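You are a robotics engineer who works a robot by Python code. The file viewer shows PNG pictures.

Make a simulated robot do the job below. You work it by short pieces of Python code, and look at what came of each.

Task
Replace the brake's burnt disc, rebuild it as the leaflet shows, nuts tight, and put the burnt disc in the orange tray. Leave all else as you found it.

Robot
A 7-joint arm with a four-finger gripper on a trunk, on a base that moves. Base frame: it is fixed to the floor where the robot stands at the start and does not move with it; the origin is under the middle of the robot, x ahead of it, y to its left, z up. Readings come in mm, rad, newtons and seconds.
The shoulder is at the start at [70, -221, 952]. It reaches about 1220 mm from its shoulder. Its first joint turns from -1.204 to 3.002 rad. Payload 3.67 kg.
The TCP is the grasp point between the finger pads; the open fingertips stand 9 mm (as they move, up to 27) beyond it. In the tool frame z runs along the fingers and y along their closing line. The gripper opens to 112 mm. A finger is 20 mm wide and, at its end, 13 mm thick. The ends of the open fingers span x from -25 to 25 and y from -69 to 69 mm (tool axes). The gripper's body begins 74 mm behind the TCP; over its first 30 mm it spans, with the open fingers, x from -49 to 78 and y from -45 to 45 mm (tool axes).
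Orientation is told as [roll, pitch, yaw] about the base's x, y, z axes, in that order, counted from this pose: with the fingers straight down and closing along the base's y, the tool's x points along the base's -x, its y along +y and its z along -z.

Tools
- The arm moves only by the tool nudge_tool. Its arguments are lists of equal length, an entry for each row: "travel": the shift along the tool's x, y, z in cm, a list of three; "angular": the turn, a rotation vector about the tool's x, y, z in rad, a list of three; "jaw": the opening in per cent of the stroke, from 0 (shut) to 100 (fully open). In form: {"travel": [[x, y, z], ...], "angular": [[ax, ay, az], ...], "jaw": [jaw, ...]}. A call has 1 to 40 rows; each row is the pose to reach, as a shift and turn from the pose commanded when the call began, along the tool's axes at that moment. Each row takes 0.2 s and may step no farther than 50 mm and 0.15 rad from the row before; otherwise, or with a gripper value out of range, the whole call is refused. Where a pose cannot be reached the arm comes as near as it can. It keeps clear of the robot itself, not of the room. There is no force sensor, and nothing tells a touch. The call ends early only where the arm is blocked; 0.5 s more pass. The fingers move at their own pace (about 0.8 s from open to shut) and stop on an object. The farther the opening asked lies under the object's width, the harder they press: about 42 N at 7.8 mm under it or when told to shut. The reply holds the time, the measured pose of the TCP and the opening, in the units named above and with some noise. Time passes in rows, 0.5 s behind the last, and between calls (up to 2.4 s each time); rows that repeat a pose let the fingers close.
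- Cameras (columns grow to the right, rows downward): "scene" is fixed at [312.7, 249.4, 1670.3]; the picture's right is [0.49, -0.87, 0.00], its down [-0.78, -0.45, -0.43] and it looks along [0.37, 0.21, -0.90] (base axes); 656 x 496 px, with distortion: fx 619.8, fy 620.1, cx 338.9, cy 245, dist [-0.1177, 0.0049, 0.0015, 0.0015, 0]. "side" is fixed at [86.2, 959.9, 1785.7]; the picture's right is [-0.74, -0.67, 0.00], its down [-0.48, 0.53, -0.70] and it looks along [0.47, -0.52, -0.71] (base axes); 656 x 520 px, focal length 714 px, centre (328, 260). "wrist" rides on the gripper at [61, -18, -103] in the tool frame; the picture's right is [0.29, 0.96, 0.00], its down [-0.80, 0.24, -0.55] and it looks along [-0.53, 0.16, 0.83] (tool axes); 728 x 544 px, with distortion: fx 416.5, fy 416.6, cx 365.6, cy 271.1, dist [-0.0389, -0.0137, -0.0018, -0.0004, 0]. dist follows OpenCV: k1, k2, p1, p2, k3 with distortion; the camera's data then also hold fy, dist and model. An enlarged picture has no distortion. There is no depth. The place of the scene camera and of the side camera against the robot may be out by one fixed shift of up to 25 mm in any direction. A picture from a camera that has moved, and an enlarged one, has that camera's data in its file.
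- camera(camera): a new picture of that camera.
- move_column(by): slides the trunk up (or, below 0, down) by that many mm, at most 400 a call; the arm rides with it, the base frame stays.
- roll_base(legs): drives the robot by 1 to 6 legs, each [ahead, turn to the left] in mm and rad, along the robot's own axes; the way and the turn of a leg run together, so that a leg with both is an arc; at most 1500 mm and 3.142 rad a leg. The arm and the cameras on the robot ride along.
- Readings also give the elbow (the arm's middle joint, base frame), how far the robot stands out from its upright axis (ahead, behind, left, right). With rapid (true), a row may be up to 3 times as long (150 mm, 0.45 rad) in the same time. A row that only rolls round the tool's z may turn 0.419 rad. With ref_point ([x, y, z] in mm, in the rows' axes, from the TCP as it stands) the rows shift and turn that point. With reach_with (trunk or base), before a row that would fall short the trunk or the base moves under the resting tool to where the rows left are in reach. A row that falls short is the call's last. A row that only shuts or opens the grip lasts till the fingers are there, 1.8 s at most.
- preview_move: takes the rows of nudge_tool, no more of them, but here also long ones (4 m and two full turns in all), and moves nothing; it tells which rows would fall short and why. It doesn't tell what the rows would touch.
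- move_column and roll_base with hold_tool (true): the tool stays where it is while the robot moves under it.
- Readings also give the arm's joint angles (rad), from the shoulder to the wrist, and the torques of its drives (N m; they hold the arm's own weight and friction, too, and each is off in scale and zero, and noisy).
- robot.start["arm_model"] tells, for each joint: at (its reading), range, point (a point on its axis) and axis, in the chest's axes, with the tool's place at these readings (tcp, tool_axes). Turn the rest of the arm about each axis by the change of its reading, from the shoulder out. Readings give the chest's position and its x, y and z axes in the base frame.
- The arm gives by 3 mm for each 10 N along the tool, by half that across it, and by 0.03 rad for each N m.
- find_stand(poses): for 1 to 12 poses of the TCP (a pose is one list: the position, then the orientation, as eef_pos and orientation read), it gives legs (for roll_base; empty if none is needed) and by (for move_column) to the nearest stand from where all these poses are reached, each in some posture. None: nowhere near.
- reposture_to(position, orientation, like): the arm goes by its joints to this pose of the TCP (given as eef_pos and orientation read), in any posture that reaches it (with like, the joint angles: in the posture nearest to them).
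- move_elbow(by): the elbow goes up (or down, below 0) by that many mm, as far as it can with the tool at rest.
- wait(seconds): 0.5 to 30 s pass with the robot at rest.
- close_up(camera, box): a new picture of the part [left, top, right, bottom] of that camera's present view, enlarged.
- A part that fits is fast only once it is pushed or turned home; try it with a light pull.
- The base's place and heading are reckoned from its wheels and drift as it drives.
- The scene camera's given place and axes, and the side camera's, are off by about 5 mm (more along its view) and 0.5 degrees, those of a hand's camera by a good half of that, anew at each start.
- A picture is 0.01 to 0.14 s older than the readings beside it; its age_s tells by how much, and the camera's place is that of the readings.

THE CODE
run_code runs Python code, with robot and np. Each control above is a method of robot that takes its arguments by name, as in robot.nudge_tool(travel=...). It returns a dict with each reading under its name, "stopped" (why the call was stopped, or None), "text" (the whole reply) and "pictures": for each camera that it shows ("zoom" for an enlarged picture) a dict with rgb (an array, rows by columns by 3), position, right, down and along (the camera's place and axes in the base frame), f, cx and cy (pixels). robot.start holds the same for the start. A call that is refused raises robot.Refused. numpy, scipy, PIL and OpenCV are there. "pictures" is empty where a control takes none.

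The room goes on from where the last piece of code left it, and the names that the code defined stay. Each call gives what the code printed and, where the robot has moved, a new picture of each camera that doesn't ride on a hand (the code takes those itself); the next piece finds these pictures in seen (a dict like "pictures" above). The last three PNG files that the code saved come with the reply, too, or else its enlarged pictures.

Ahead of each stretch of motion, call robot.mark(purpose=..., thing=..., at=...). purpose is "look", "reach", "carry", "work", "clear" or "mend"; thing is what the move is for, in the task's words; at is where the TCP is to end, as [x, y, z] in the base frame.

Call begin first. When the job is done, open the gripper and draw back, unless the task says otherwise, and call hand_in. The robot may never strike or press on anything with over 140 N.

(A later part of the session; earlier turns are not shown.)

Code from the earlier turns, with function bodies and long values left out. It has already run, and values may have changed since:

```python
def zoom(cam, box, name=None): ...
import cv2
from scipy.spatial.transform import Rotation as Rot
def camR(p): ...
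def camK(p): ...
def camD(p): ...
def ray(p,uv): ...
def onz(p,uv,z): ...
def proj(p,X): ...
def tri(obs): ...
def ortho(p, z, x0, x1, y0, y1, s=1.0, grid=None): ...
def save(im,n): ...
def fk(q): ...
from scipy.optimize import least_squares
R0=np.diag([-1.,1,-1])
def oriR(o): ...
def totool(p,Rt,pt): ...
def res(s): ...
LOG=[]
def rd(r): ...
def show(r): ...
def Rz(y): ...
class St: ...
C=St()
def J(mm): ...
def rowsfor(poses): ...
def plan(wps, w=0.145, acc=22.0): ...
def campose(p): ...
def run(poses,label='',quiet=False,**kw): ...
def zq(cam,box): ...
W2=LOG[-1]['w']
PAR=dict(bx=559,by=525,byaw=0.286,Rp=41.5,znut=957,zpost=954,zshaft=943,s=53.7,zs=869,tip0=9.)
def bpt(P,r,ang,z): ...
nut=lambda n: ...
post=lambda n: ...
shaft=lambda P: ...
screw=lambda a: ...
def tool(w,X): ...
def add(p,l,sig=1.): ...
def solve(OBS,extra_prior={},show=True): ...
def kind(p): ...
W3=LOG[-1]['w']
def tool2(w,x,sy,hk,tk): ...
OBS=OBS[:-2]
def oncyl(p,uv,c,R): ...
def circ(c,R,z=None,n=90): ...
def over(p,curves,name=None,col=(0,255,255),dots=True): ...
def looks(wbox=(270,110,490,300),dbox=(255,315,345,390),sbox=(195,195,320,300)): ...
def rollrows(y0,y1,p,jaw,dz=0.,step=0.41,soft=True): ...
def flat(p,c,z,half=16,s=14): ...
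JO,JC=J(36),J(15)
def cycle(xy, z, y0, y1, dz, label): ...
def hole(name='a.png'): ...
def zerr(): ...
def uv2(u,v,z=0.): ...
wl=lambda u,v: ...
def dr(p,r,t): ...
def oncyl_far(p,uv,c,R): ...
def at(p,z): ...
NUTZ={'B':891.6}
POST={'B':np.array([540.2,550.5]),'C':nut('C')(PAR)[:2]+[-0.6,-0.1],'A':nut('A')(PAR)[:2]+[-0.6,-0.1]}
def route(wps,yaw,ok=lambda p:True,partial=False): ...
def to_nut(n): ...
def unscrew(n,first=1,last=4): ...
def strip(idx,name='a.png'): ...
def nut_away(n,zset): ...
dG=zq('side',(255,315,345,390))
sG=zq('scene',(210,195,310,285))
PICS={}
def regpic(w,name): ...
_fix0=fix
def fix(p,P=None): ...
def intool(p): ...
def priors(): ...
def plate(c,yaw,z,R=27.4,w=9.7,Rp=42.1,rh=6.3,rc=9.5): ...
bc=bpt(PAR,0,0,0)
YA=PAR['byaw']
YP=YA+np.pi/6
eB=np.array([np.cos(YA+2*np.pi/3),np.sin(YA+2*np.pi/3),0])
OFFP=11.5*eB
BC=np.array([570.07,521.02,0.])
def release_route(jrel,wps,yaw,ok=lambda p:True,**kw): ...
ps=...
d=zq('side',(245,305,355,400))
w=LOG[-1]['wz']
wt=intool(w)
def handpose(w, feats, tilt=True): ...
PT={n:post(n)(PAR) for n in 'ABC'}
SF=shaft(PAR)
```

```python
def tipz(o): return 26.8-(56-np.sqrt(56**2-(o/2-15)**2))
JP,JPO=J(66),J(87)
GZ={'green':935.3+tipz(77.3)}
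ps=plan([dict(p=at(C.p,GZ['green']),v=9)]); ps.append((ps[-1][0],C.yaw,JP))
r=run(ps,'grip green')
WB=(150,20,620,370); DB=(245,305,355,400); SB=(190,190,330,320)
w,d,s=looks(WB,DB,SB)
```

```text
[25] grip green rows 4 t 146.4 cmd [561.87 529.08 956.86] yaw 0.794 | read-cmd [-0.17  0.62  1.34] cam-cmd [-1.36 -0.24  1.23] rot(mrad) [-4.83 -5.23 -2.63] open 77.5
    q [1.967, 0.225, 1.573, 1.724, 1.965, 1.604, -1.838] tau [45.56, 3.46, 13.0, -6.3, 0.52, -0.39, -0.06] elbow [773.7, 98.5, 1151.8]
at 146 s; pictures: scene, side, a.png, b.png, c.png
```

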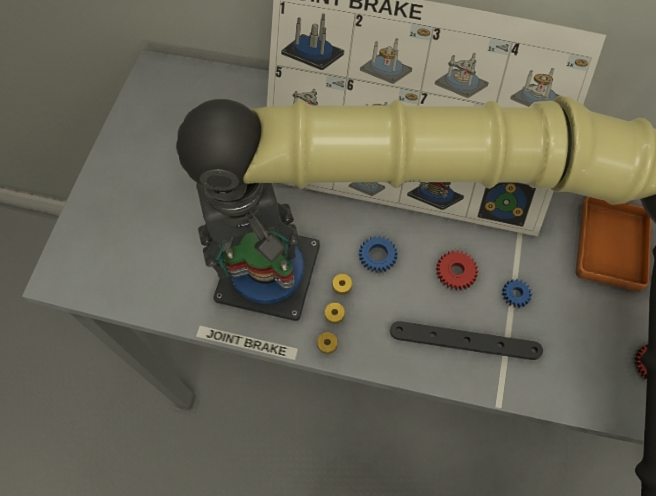

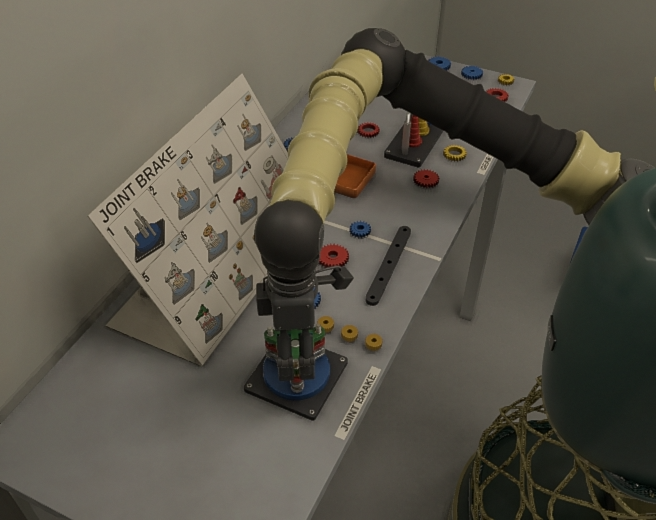

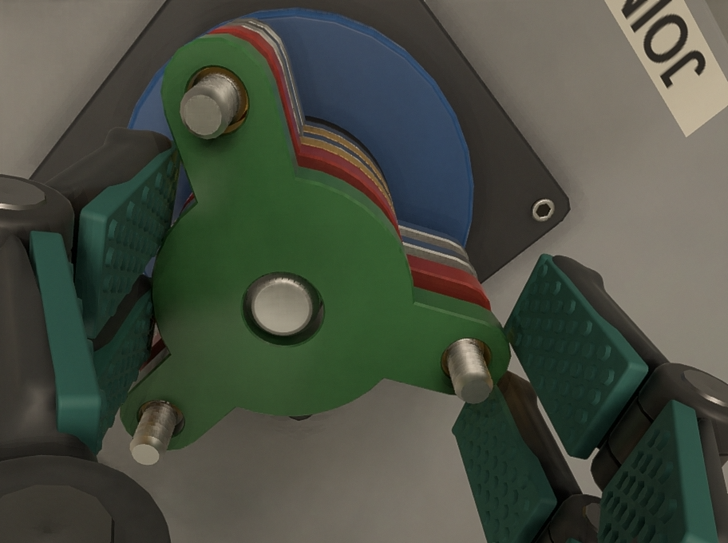

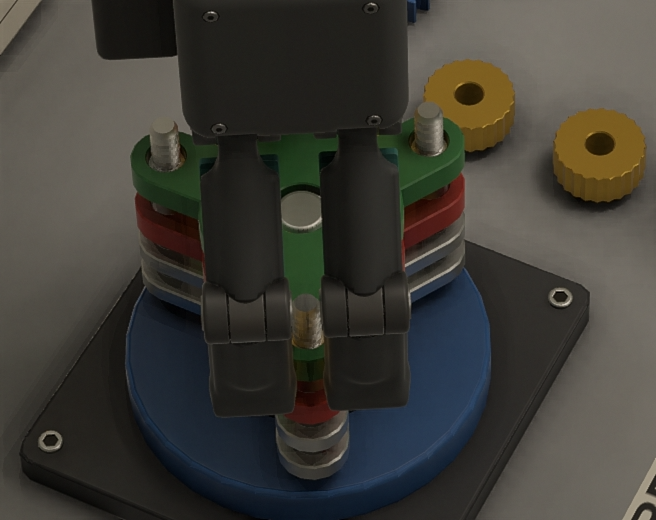

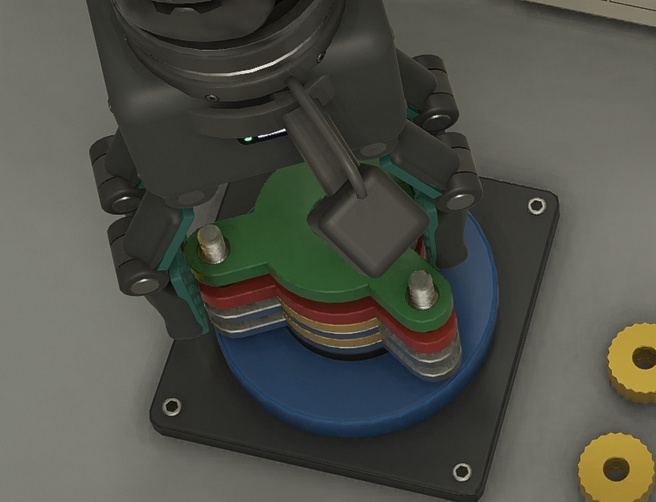

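```python
REST=dict(green=uv2(62,256),red=uv2(-52,256),steel2=uv2(62,132),steel1=uv2(-52,132),spacer=uv2(160,225),disc3=uv2(165,140))
robot.mark(purpose='carry',thing='green plate',at=list(at(REST['green']+OFFP,881)))
r=run(plan([dict(p=C.p+[0,0,32],v=7)]),'lift green')
w,d,s=looks(WB,DB,SB)
```

```text
[26] lift green rows 5 t 147.8 cmd [561.87 529.08 988.86] yaw 0.794 | read-cmd [1.03 0.72 1.64] cam-cmd [ 0.77 -0.19 -0.49] rot(mrad) [-2.53 -3.78 -2.25] open 77.5
    q [1.997, 0.223, 1.595, 1.695, 1.997, 1.637, -1.854] tau [46.27, 4.25, 13.4, -8.23, 0.27, -0.07, 0.03] elbow [768.4, 95.4, 1166.9]
at 148 s; pictures: scene, side, a.png, b.png, c.png
```

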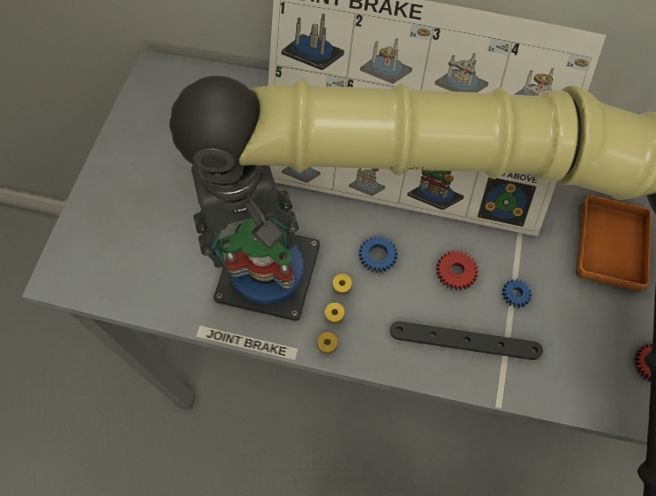

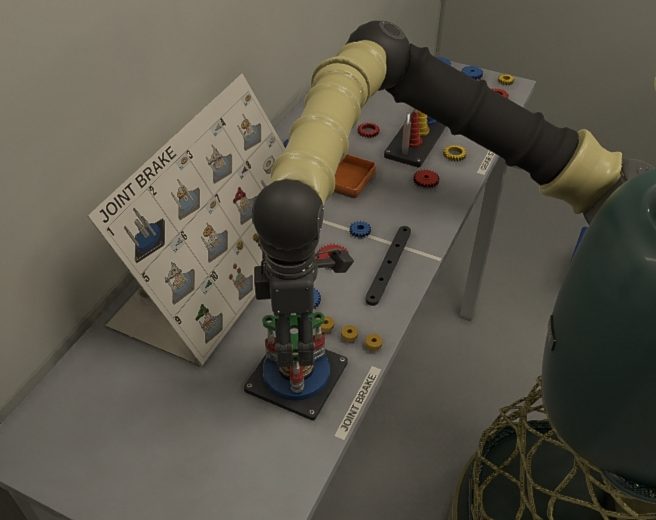

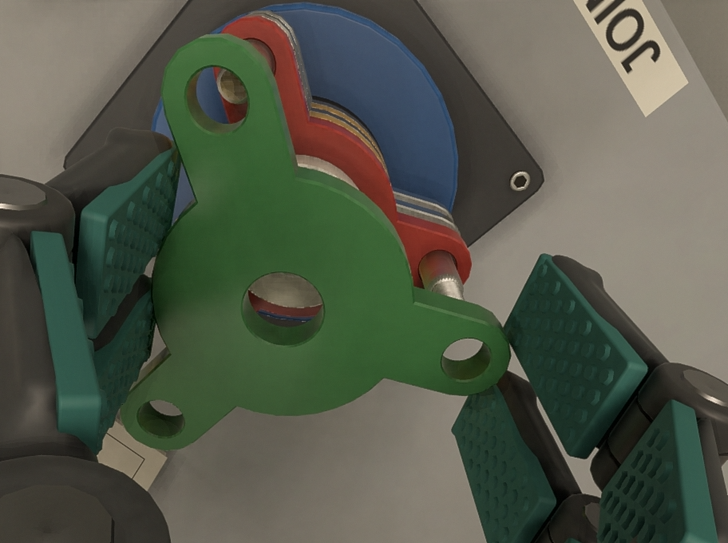

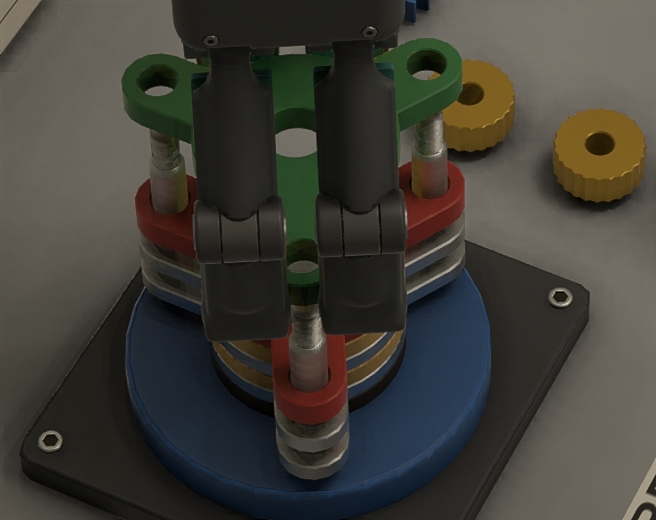

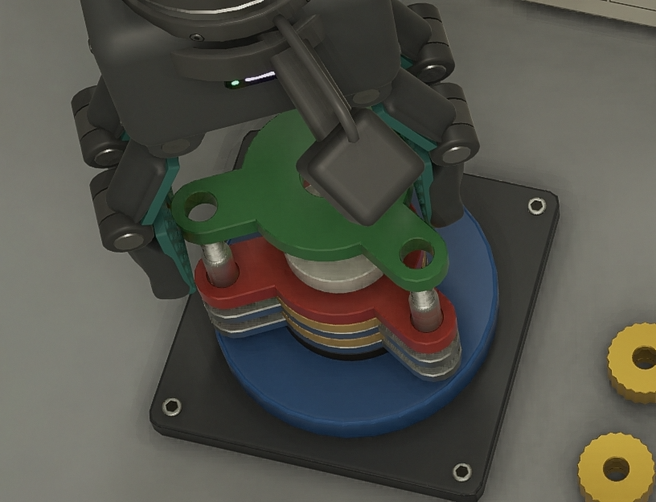

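```python
def plate_in_tool(w,uvs):
    # uvs: hole centres on the top face, keys A,B,C,O ; tool frame: ear B along +y
    q=intool(w); M={'B':(0,42.05),'C':(36.42,-21.03),'A':(-36.42,-21.03),'O':(0,0)}
    def res(x):
        R=Rot.from_rotvec(x[3:]/1000).as_matrix()
        return np.r_[np.concatenate([proj(q,x[:3]+R@np.r_[M[k],0])[0]-uv for k,uv in uvs.items()]),x[3:5]/10]
    s=least_squares(res,[0,-11.5,15,0,0,0]); print('plate in tool',s.x,'res',np.abs(s.fun).max().round(1)); return s.x
INH={'green':plate_in_tool(w,dict(C=(218,97),B=(465,360),A=(161,417),O=(283,308)))}
def carry(xy,zset,ztop,yaw=None,label='',first=None):
    wps=(first or [])+[dict(p=at(C.p,ztop),r=8),dict(p=at(xy,ztop),r=35),dict(p=at(xy,zset+12)),dict(p=at(xy,zset),v=6)]
    return run(route(wps,C.yaw if yaw is None else yaw,ok=lambda p:p[2]>=ztop-20),label)
r=carry(REST['green']+OFFP,880.6,1000,label='set green')
w=zq('wrist',WB); save(w['rgb'],'a.png')
dS=zq('side',(255,315,345,390)); save(dS['rgb'],'b.png'); sS=zq('scene',(210,205,310,295)); save(sS['rgb'],'c.png')
```

```text
plate in tool [  0.07 -11.86  14.41 -13.37   3.84   1.38] res 1.4
[27] set green rows 12 t 150.5 cmd [553.27 792.37 880.6 ] yaw 0.794 | read-cmd [-0.47  0.93  1.1 ] cam-cmd [-0.01 -2.99  1.82] rot(mrad) [-2.69  0.87 -2.32] open 77.5
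    q [1.838, -0.291, 1.485, 0.908, 1.873, 1.6, -2.149] tau [48.0, 10.47, 8.82, -5.78, 0.16, -0.07, 0.02] elbow [619.9, 318.0, 1077.3]
at 151 s; pictures: scene, side, a.png, b.png, c.png
```

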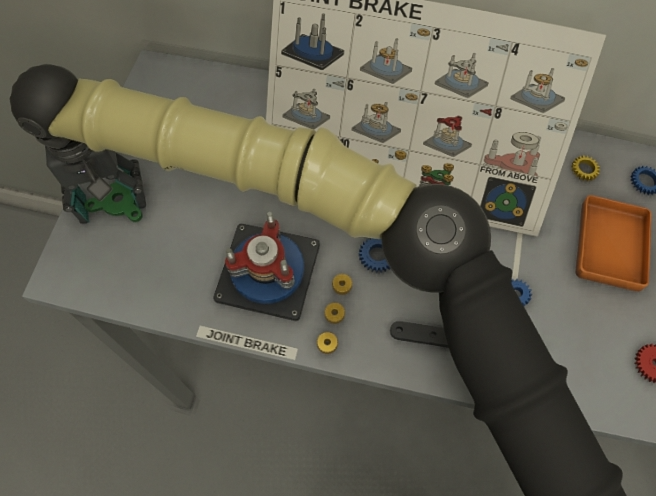

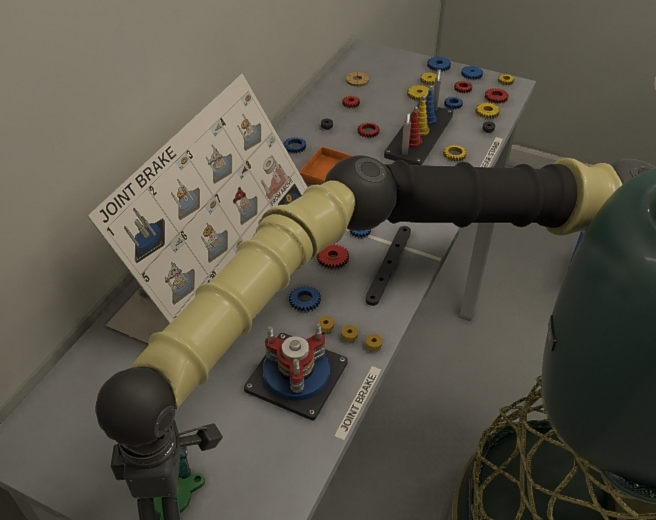

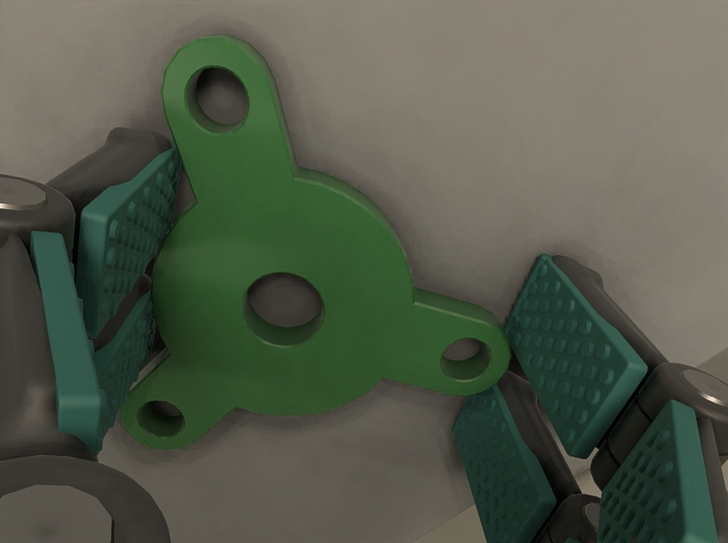

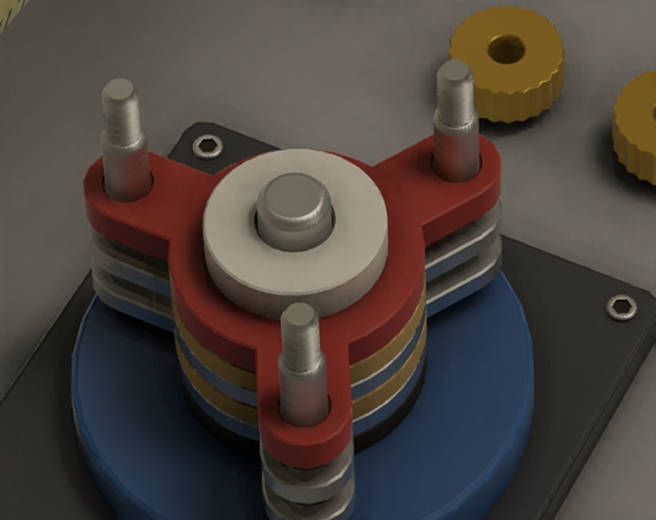

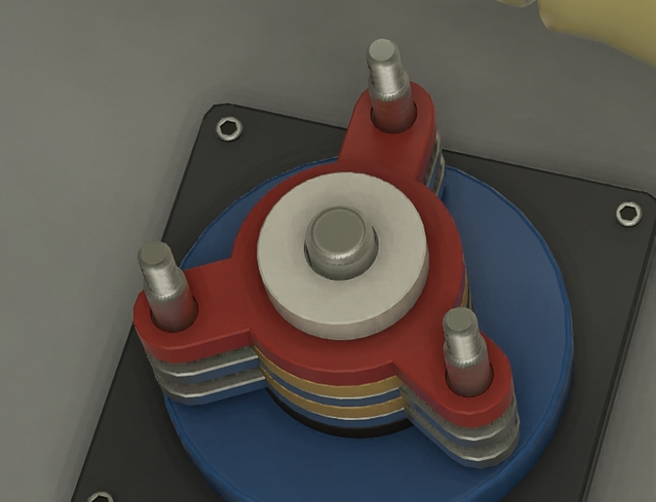

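```python
print(tri([(fix(dS),(295,219)),(fix(sS),(342,248))]))
for z in (933,934): print([round(float(np.linalg.norm(onz(fix(dS),uv,z)[:2]-BC[:2])),2) for uv in[(204,220),(388,218),(296,149),(296,291)]],[round(float(np.linalg.norm(onz(fix(sS),uv,z)[:2]-BC[:2])),2) for uv in[(258,248),(427,248),(342,172),(342,324)]])
print([round(float(oncyl(fix(sS),(325,v),BC,27.7)[2]),1) for v in (366,383,395,402,414,421,434)])
over(dS,[plate(BC,YA,923.5,R=27.7,w=9.6,rh=5.4,rc=0),circ(BC,19.7,934.1)],'a.png')
far=zq('side',(330,35,545,195)); save(far['rgb'],'b.png')
ND=zq('side',(335,60,380,96)); save(ND['rgb'],'c.png')
```

```text
(array([570.07, 520.89, 934.09]), [0.1, 0.1])
[19.85, 20.2, 20.35, 18.41] [20.0, 20.14, 20.52, 19.42]
[19.75, 20.19, 19.56, 19.16] [19.84, 20.24, 20.02, 19.87]
[926.9, 916.2, 908.4, 903.7, 895.6, 890.7, 881.4]
at 151 s; pictures: a.png, b.png, c.png
```

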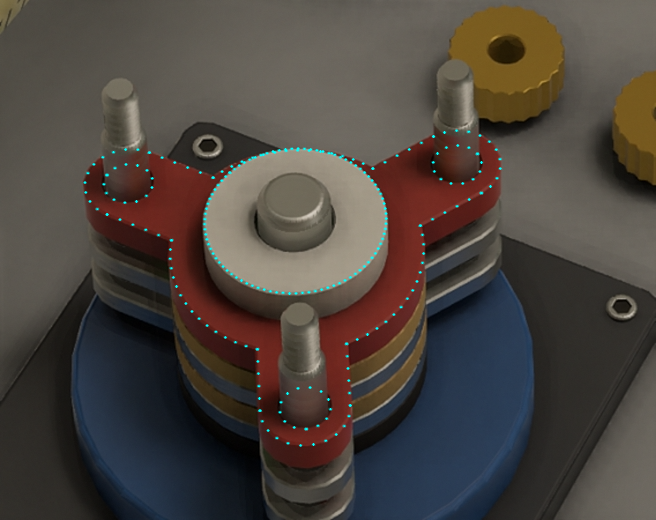

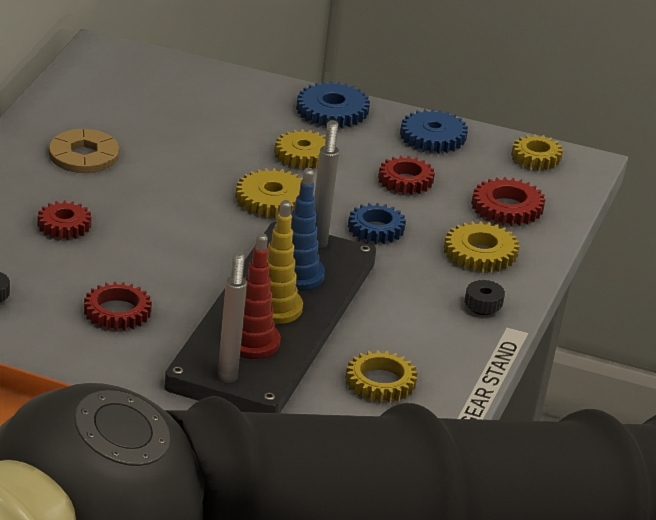

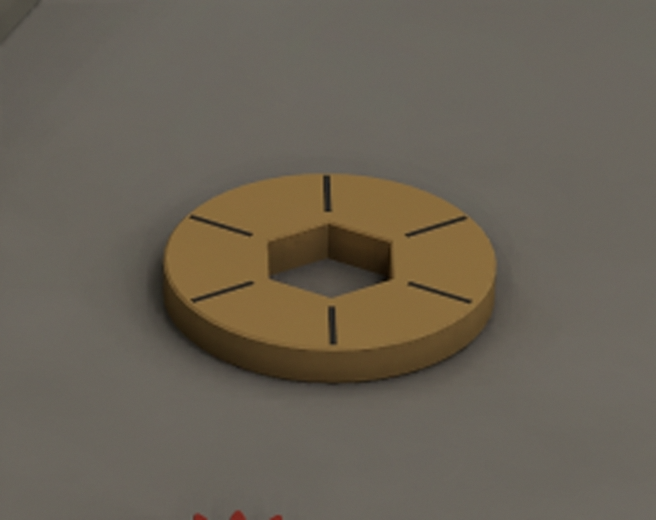

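```python
SETZ={'green':880.6}
robot.mark(purpose='reach',thing='spacer',at=list(at(BC,951.5)))
ps=release_route(JPO,[dict(p=at(C.p,900)),dict(p=at(C.p,1000),jaw=J(80),r=60),dict(p=at(BC,1000),jaw=J(46),r=12),dict(p=at(BC,968),v=18),dict(p=at(BC,951.4),v=9)],YP)
for p in ps: print(p[0],round(p[2],1))
print(robot.preview_move(**rowsfor(ps))['text'])
```

```text
[553.27 792.37 880.6 ] 77.7
[553.27 792.37 900.18] 77.7
[553.27 792.37 938.69] 75.3
[553.92 781.93 979.63] 71.5
[556.19 745.2  999.24] 66.2
[ 558.85  702.35 1000.  ] 61.4
[ 561.5   659.46 1000.  ] 56.6
[ 564.15  616.58 1000.  ] 51.8
[ 566.81  573.7  1000.  ] 47.0
[ 569.31  533.32 1000.  ] 42.4
[570.07 521.02 984.38] 41.1
[570.07 521.02 968.44] 41.1
[570.07 521.02 959.79] 41.1
[570.07 521.02 951.4 ] 41.1
every row is in reach
at 151 s; pictures: scene, side
```

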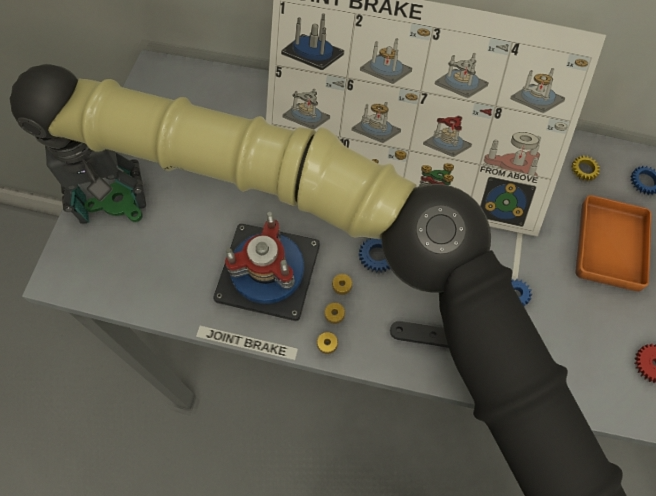

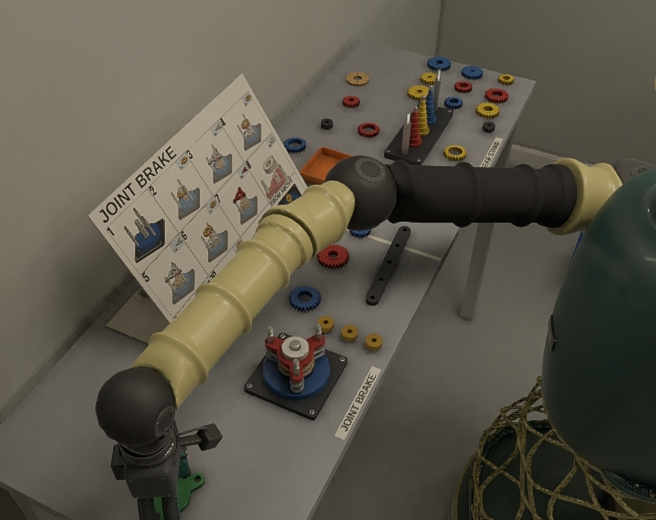

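```python
def plan(wps,w=0.145,acc=22.):
    P=[np.r_[C.p,C.yaw,0]];V=[];Rr=[0];JW=[C.jaw]
    for i,k in enumerate(wps):
        l=P[-1]; P.append(np.r_[k.get('p',l[:3]),k.get('yaw',l[3]),i+1]); V.append(k.get('v',45.)); Rr.append(k.get('r',0)); JW.append(k.get('jaw',JW[-1]))
    n=len(P); L=[max(np.linalg.norm(P[i+1][:3]-P[i][:3]),1e-6) for i in range(n-1)]
    D=[];DV=[];cur=P[0]
    def line(a,b,v):
        for t in np.linspace(0,1,60)[1:]: D.append(a+(b-a)*t);DV.append(v)
    D.append(cur);DV.append(V[0])
    for i in range(1,n):
        if i<n-1 and Rr[i]>0:
            fa=min(Rr[i]/L[i-1],0.5 if Rr[i-1]>0 else 1.);fb=min(Rr[i]/L[i],0.5 if (i+1<n-1 and Rr[i+1]>0) else 1.)
            a=P[i]+(P[i-1]-P[i])*fa;b=P[i]+(P[i+1]-P[i])*fb
            line(cur,a,V[i-1]); vc=np.sqrt(acc*max(min(fa*L[i-1],fb*L[i]),3))
            for t in np.linspace(0,1,60)[1:]:
                D.append((1-t)**2*a+2*t*(1-t)*P[i]+t*t*b);DV.append(min(V[i-1]*(1-t)+V[i]*t,vc))
            cur=b
        else: line(cur,P[i],V[i-1]);cur=P[i]
    D=np.array(D);DV=np.array(DV)
    ds=np.linalg.norm(np.diff(D[:,:3],axis=0),axis=1);dy=abs(np.diff(D[:,3]))
    v=DV.copy();v[0]=min(v[0],10);v[-1]=min(v[-1],6)
    for i in range(1,len(v)): v[i]=min(v[i],np.sqrt(v[i-1]**2+2*acc*ds[i-1]))
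    for i in range(len(v)-2,-1,-1): v[i]=min(v[i],np.sqrt(v[i+1]**2+2*acc*ds[i]))
    dt=np.maximum(ds/((v[1:]+v[:-1])/2),dy/w)+1e-9
    t=np.r_[0,np.cumsum(dt)];N=max(int(np.ceil(t[-1])),1)
    ts=np.linspace(0,t[-1],N+1)[1:]
    Q=np.stack([np.interp(ts,t,D[:,k]) for k in range(5)],1)
    return [(q[:3],q[3],JW[min(max(int(np.ceil(q[4]-1e-6)),1),n-1)]) for q in Q]
ps=release_route(JPO,[dict(p=at(C.p,1002),r=50),dict(p=at(BC,1002),jaw=J(46),r=12),dict(p=at(BC,988),v=18)],YP)
r=run(ps,'over spacer')
w,d,s=looks(WB,DB,SB)
```

```text
[28] over spacer rows 13 t 154.0 cmd [570.07 521.02 988.  ] yaw 0.794 | read-cmd [-0.87  0.68 -2.1 ] cam-cmd [-1.45 -0.27 -1.41] rot(mrad) [ 0.21  0.73 -3.03] open 46.5
    q [1.981, 0.244, 1.607, 1.712, 1.984, 1.644, -1.852] tau [44.97, 5.19, 12.95, -8.48, 0.41, -0.05, -0.03] elbow [773.6, 88.5, 1161.4]
at 154 s; pictures: scene, side, a.png, b.png, c.png
```

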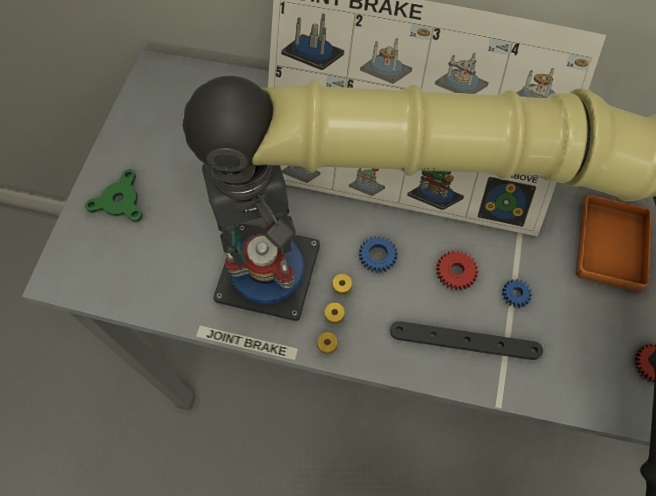

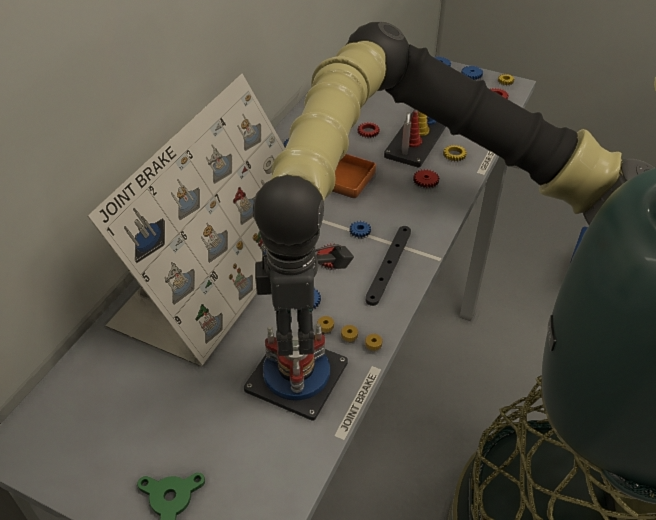

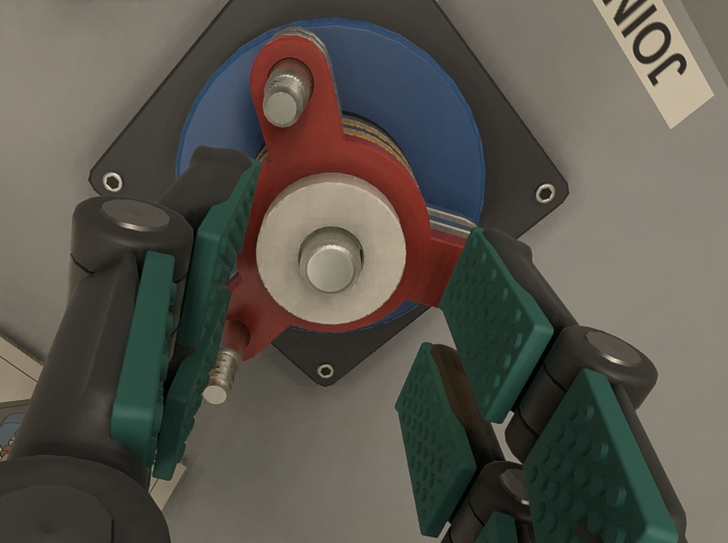

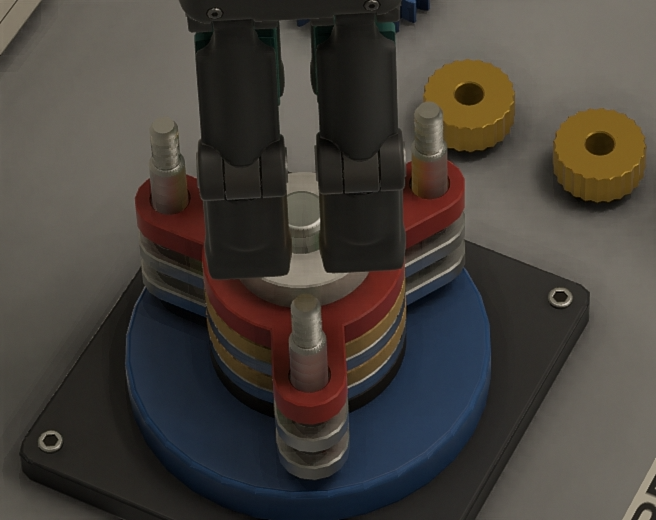

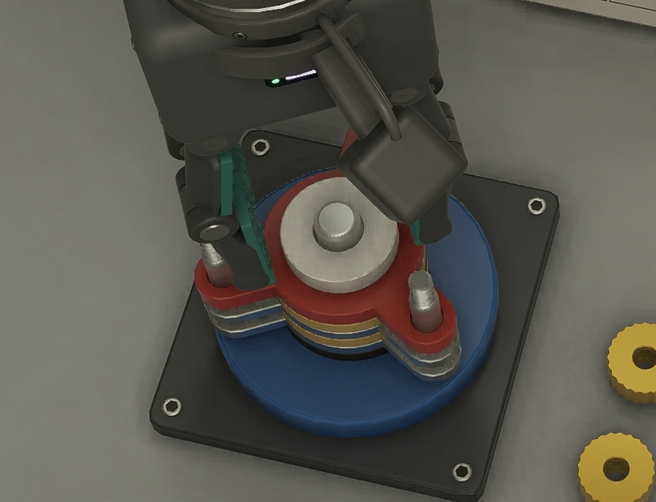

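```python
SC={a:screw(a)(PAR) for a in(45,135,225,315)}
p,_=handpose(w,[(PT['C'],(281,108)),(PT['A'],(215,394)),(SF,(329,267)),(SC[225],(112,182)),(SC[135],(545,193)),(SC[45],(325,371))])
e=p-C.p
ps=plan([dict(p=at(BC-0.5*e,952.4),v=10)]); ps.append((ps[-1][0],C.yaw,J(28)))
r=run(ps,'grip spacer')
w,d,s=looks(WB,DB,SB)
```

```text
TCP by sight - cmd [-0.43 -1.51 49.63] rot [-123.09  225.98 -239.76] res 189.8
[29] grip spacer rows 5 t 155.5 cmd [570.28 521.78 952.4 ] yaw 0.794 | read-cmd [-0.18  0.22  0.6 ] cam-cmd [ 0.15 -1.39  0.27] rot(mrad) [-1.64 -1.98 -5.45] open 38.2
    q [1.951, 0.248, 1.58, 1.742, 1.951, 1.609, -1.841] tau [42.67, 2.26, 11.55, -6.76, 0.06, -0.45, 0.08] elbow [780.1, 87.6, 1146.0]
at 156 s; pictures: scene, side, a.png, b.png, c.png
```

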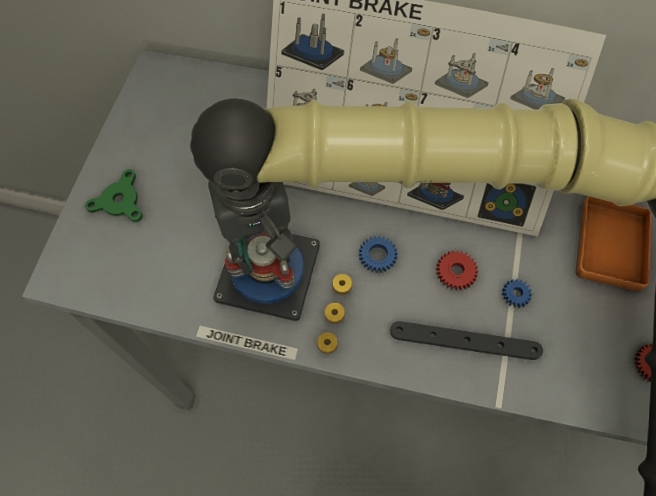

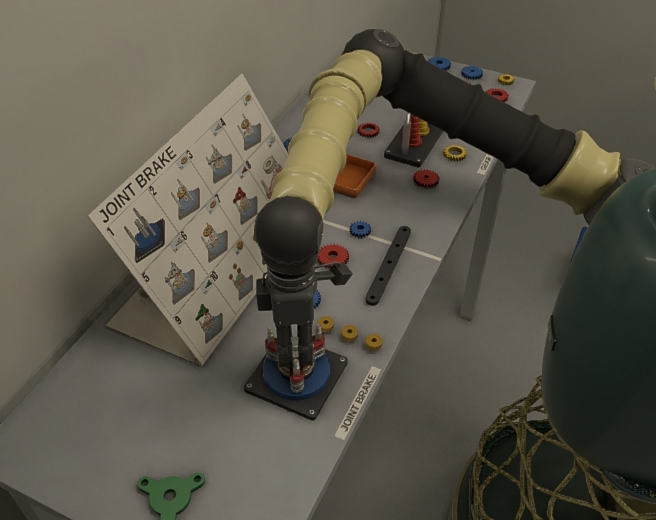

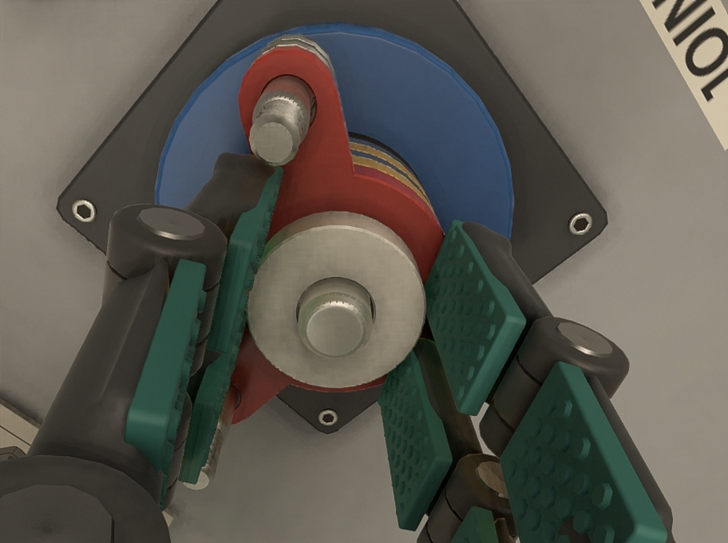

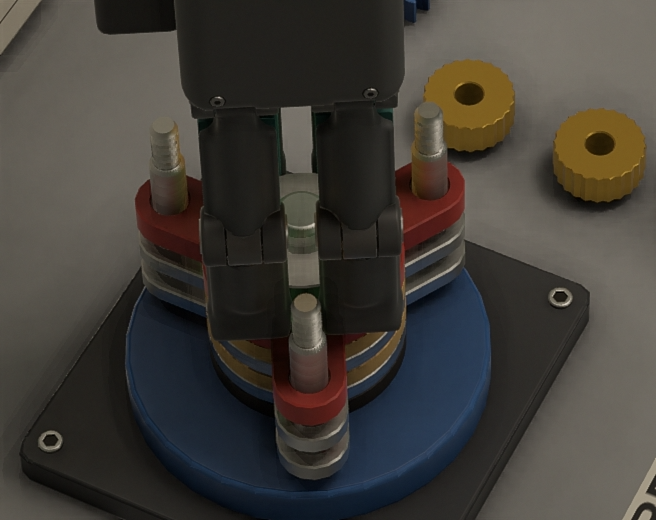

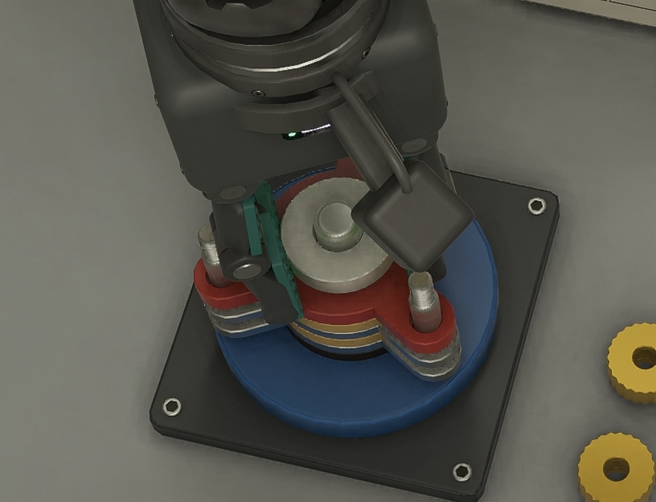

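```python
def sight(w,uvs,extra=[]):
    M=list(PT.values())+[SF]+list(SC.values())+extra; pr=proj(fix(w),M); f=[]
    for uv in uvs:
        i=np.argmin(np.linalg.norm(pr-uv,axis=1)); assert np.linalg.norm(pr[i]-uv)<20,(uv,pr[i]); f.append((M[i],uv))
    return handpose(w,f)
sight(w,[(274,143),(197,480),(331,327),(83,210),(580,223),(328,417)])
REST['spacer']=uv2(158,215)
robot.mark(purpose='carry',thing='spacer',at=list(at(REST['spacer'],886)))
def carry(xy,zset,ztop,yaw=None,label='',first=None,go=True):
    wps=(first or [])+[dict(p=at(C.p,ztop),r=8),dict(p=at(xy,ztop),r=35),dict(p=at(xy,zset+12)),dict(p=at(xy,zset),v=6)]
    ps=route(wps,C.yaw if yaw is None else yaw,ok=lambda p:p[2]>=ztop-12)
    t=robot.preview_move(**rowsfor(ps))['text']
    if 'every row is in reach' not in t: print(t); return None
    return run(ps,label)
r=carry(REST['spacer'],885.8,1003,label='set spacer',first=[dict(p=C.p+[0,0,24],v=8)])
w=zq('wrist',WB); save(w['rgb'],'a.png')
dS=zq('side',(255,315,345,390)); save(dS['rgb'],'b.png'); sS=zq('scene',(210,205,310,295)); save(sS['rgb'],'c.png')
```

```text
TCP by sight - cmd [-0.52 -0.62  1.23] rot [ 1.63 -1.79 -5.43] res 5.3
[30] set spacer rows 18 t 159.4 cmd [664.94 770.44 885.8 ] yaw 0.794 | read-cmd [-1.74 -0.64  1.1 ] cam-cmd [-1.33 -0.11  0.76] rot(mrad) [ 0.67 -0.6  -2.2 ] open 38.2
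    q [1.815, -0.206, 1.484, 0.838, 1.84, 1.628, -2.302] tau [50.81, 7.72, 7.77, -3.72, 0.23, 0.21, 0.13] elbow [654.7, 289.7, 1069.4]
at 159 s; pictures: scene, side, a.png, b.png, c.png
```

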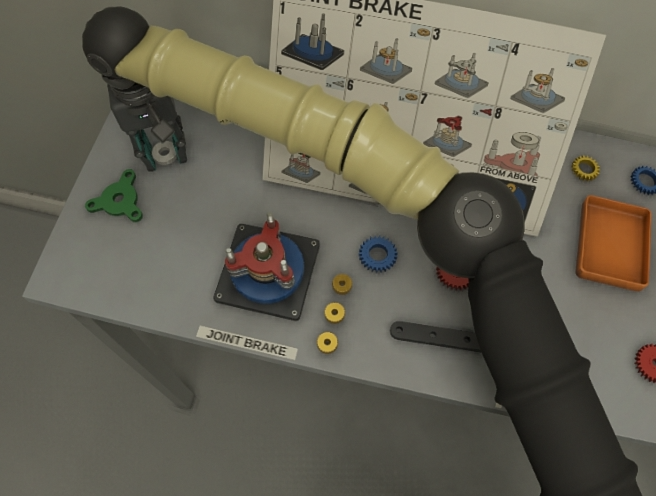

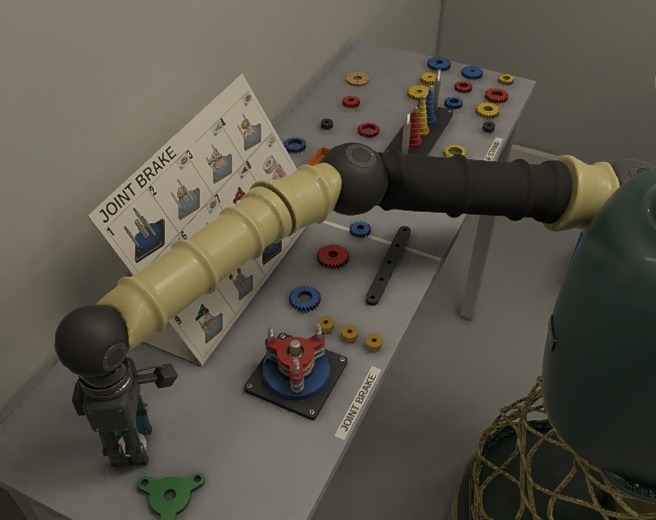

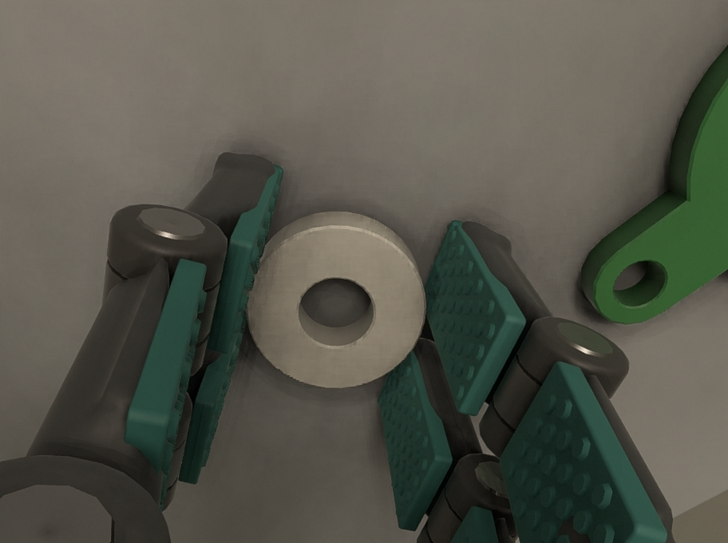

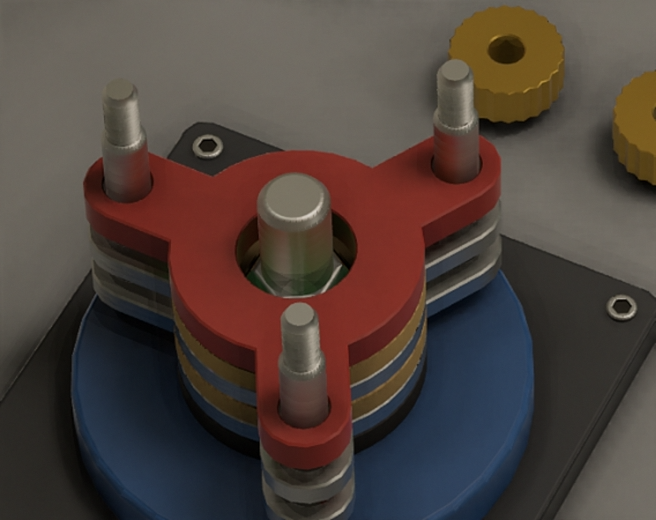

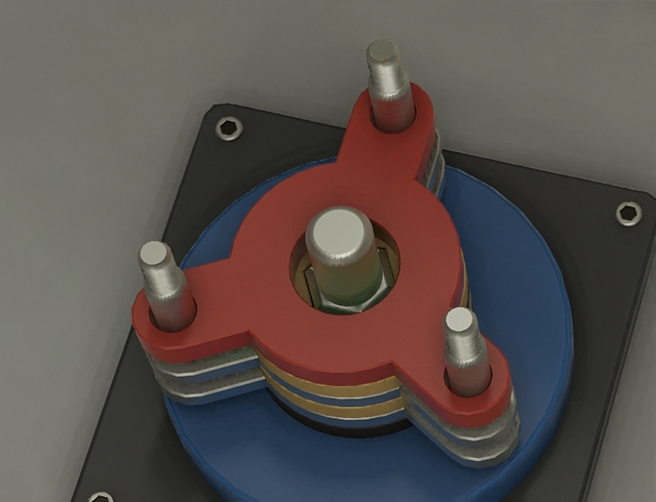

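```python
e1=zq('side',(280,365,325,400)); 
im=np.ascontiguousarray(e1['rgb']).copy(); q=fix(e1)
pB=np.r_[POST['B'],0]
for z in range(880,928,2):
    u=proj(q,at(pB+9.6*eB,z))[0]; cv2.line(im,(int(u[0])-(14 if z%10==0 else 5),int(round(u[1]))),(int(u[0]),int(round(u[1]))),(0,255,255),1)
    if z%10==0: cv2.putText(im,str(z),(int(u[0])-50,int(u[1])+4),0,0.45,(0,255,255),1)
    dd=np.array([np.cos(YA+np.radians(165)),np.sin(YA+np.radians(165)),0]); u=proj(q,at(BC+27.7*dd,z))[0]; cv2.line(im,(int(u[0])-(14 if z%10==0 else 5),int(round(u[1]))),(int(u[0]),int(round(u[1]))),(0,255,255),1)
    if z%10==0: cv2.putText(im,str(z),(int(u[0])+5,int(u[1])+4),0,0.45,(0,255,255),1)
save(cv2.resize(im,None,fx=1.8,fy=1.8,interpolation=cv2.INTER_CUBIC),'a.png')
```

```text
at 159 s; pictures: a.png
```

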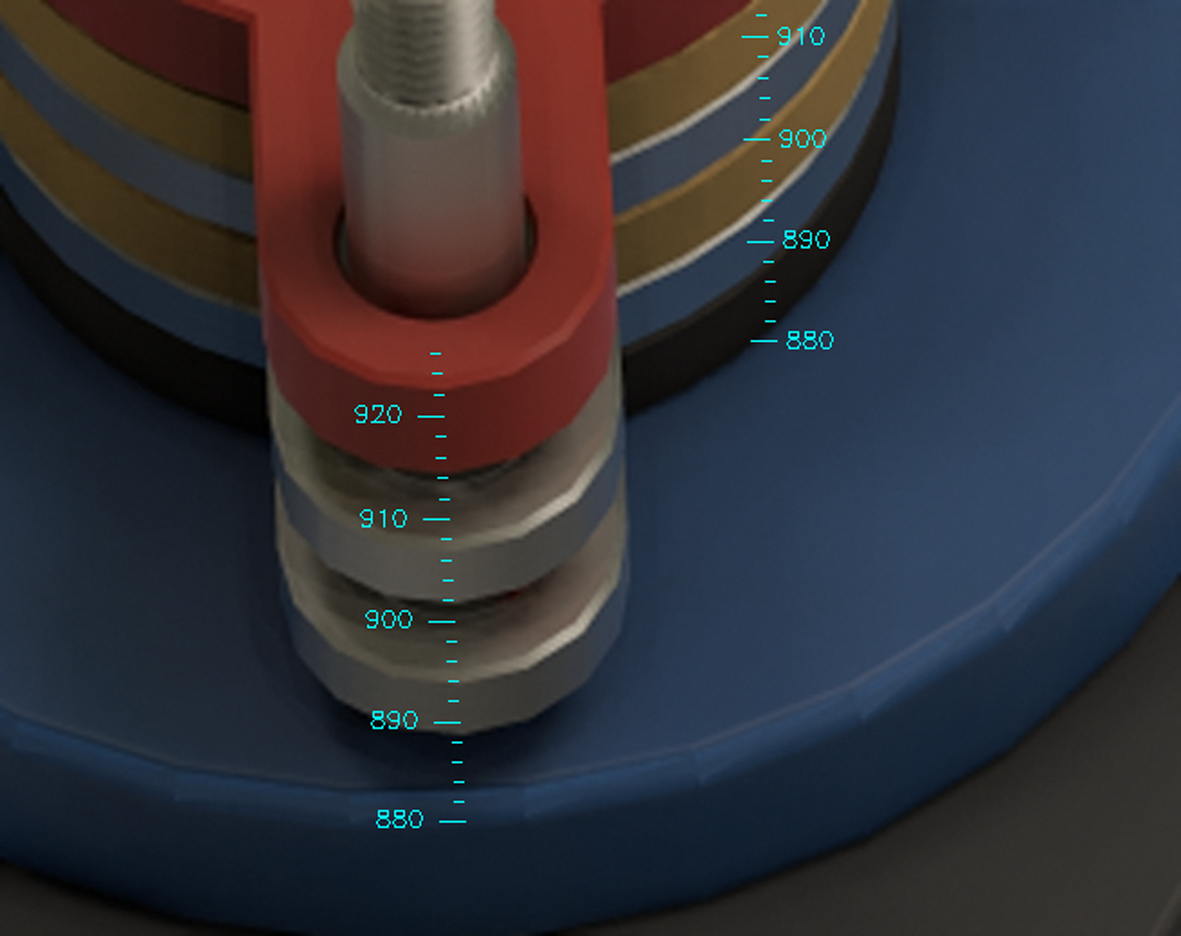

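```python
SETZ['spacer']=885.8
LAYER=dict(burnt=(881.8,888.8),steel1=(888.8,894.8),disc2=(894.8,901.8),steel2=(901.8,907.8),disc3=(907.8,914.8),red=(914.8,923.8),spacer=(923.8,933.9),green=(933.9,942.0))
PG=BC+11.6*eB
def to_brake(jrel,jopen,xy,zg,yaw,label,zmid=975):
    ps=release_route(jrel,[dict(p=at(C.p,C.p[2]+25)),dict(p=at(C.p,1002),r=50),dict(p=at(xy,1002),jaw=jopen,r=12),dict(p=at(xy,zmid),v=18),dict(p=at(xy,zg+10),v=14),dict(p=at(xy,zg),v=6)],yaw,ok=lambda p:p[2]>985 or (p[2]>930 and np.linalg.norm(p[:2]-BC[:2])>110))
    t=robot.preview_move(**rowsfor(ps))['text']; assert 'every row is in reach' in t,t
    return run(ps,label)
robot.mark(purpose='reach',thing='red plate',at=list(at(PG,938)))
r=to_brake(J(47),JPO,PG,937.8,YP,'around red')
w,d,s=looks(WB,DB,SB)
```

```text
[31] around red rows 17 t 164.0 cmd [561.8  529.15 937.8 ] yaw 0.794 | read-cmd [-0.5  -0.15 -0.9 ] cam-cmd [-1.47 -1.82 -0.84] rot(mrad) [-0.88  2.93 -0.15] open 86.8
    q [1.934, 0.23, 1.571, 1.747, 1.936, 1.588, -1.824] tau [46.23, 4.52, 12.92, -7.42, 0.28, -0.19, -0.02] elbow [779.1, 101.4, 1138.0]
at 164 s; pictures: scene, side, a.png, b.png, c.png
```

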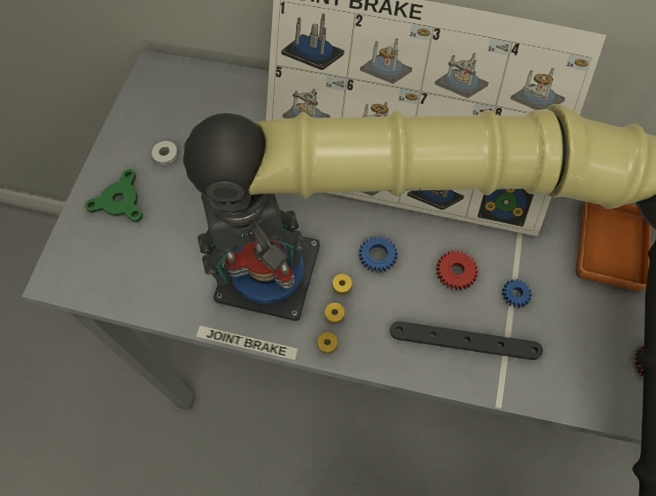

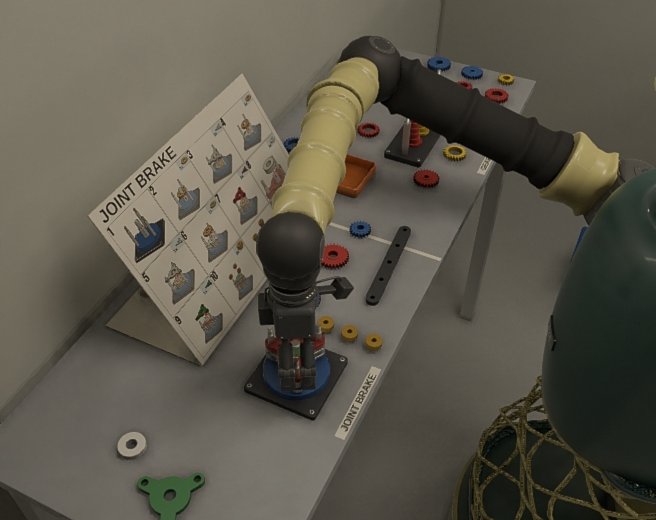

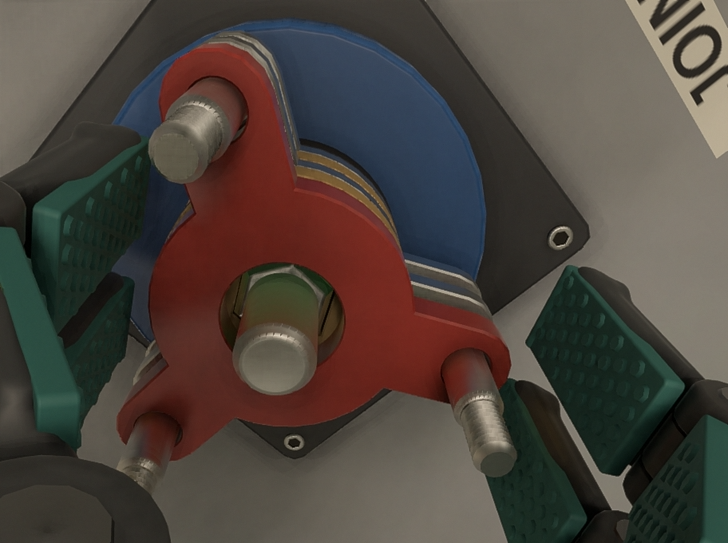

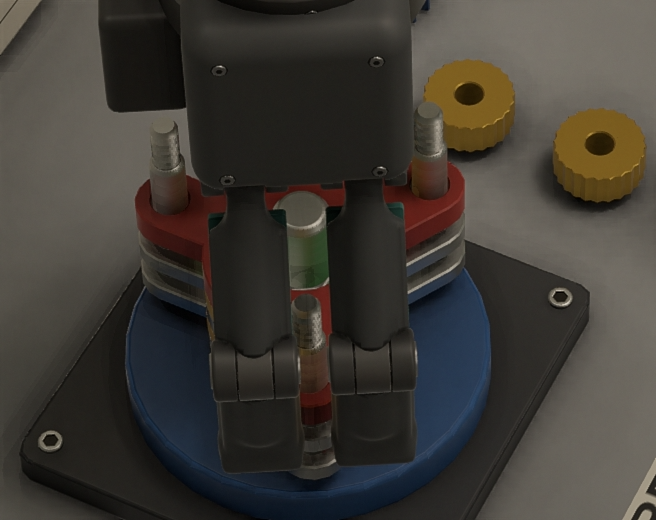

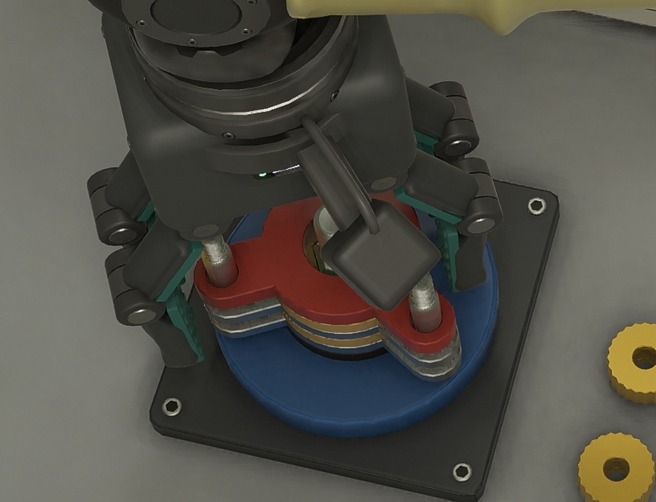

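```python
p,_=sight(w,[(174,156),(497,463),(272,362),(560,237),(293,442)])
print('tips at grip',p[2]-tipz(77.5), 'xy off in tool',(Rz(C.yaw)@R0).T@(p-at(PG,p[2])))
```

```text
TCP by sight - cmd [-1.4  -0.77 -1.37] rot [-0.13  0.4  -2.59] res 3.3
tips at grip 914.9145157538612 xy off in tool [1.53 0.46 0.  ]
at 164 s; pictures: none, as the robot has not moved
```

```python
q=C.p+[1.1,0.6,1.3]
r=run([(q,C.yaw,JPO),(q,C.yaw,JP)],'grip red')
w,d,s=looks(WB,DB,SB)
```

```text
[32] grip red rows 2 t 164.6 cmd [562.9  529.75 939.1 ] yaw 0.794 | read-cmd [-0.7  -1.05 -0.2 ] cam-cmd [-1.48 -1.63 -0.89] rot(mrad) [ 0.64  4.16 -2.28] open 77.5
    q [1.936, 0.232, 1.573, 1.744, 1.937, 1.59, -1.827] tau [46.08, 4.32, 12.21, -6.64, 0.31, -0.1, -0.06] elbow [777.8, 99.9, 1137.5]
at 165 s; pictures: scene, side, a.png, b.png, c.png
```

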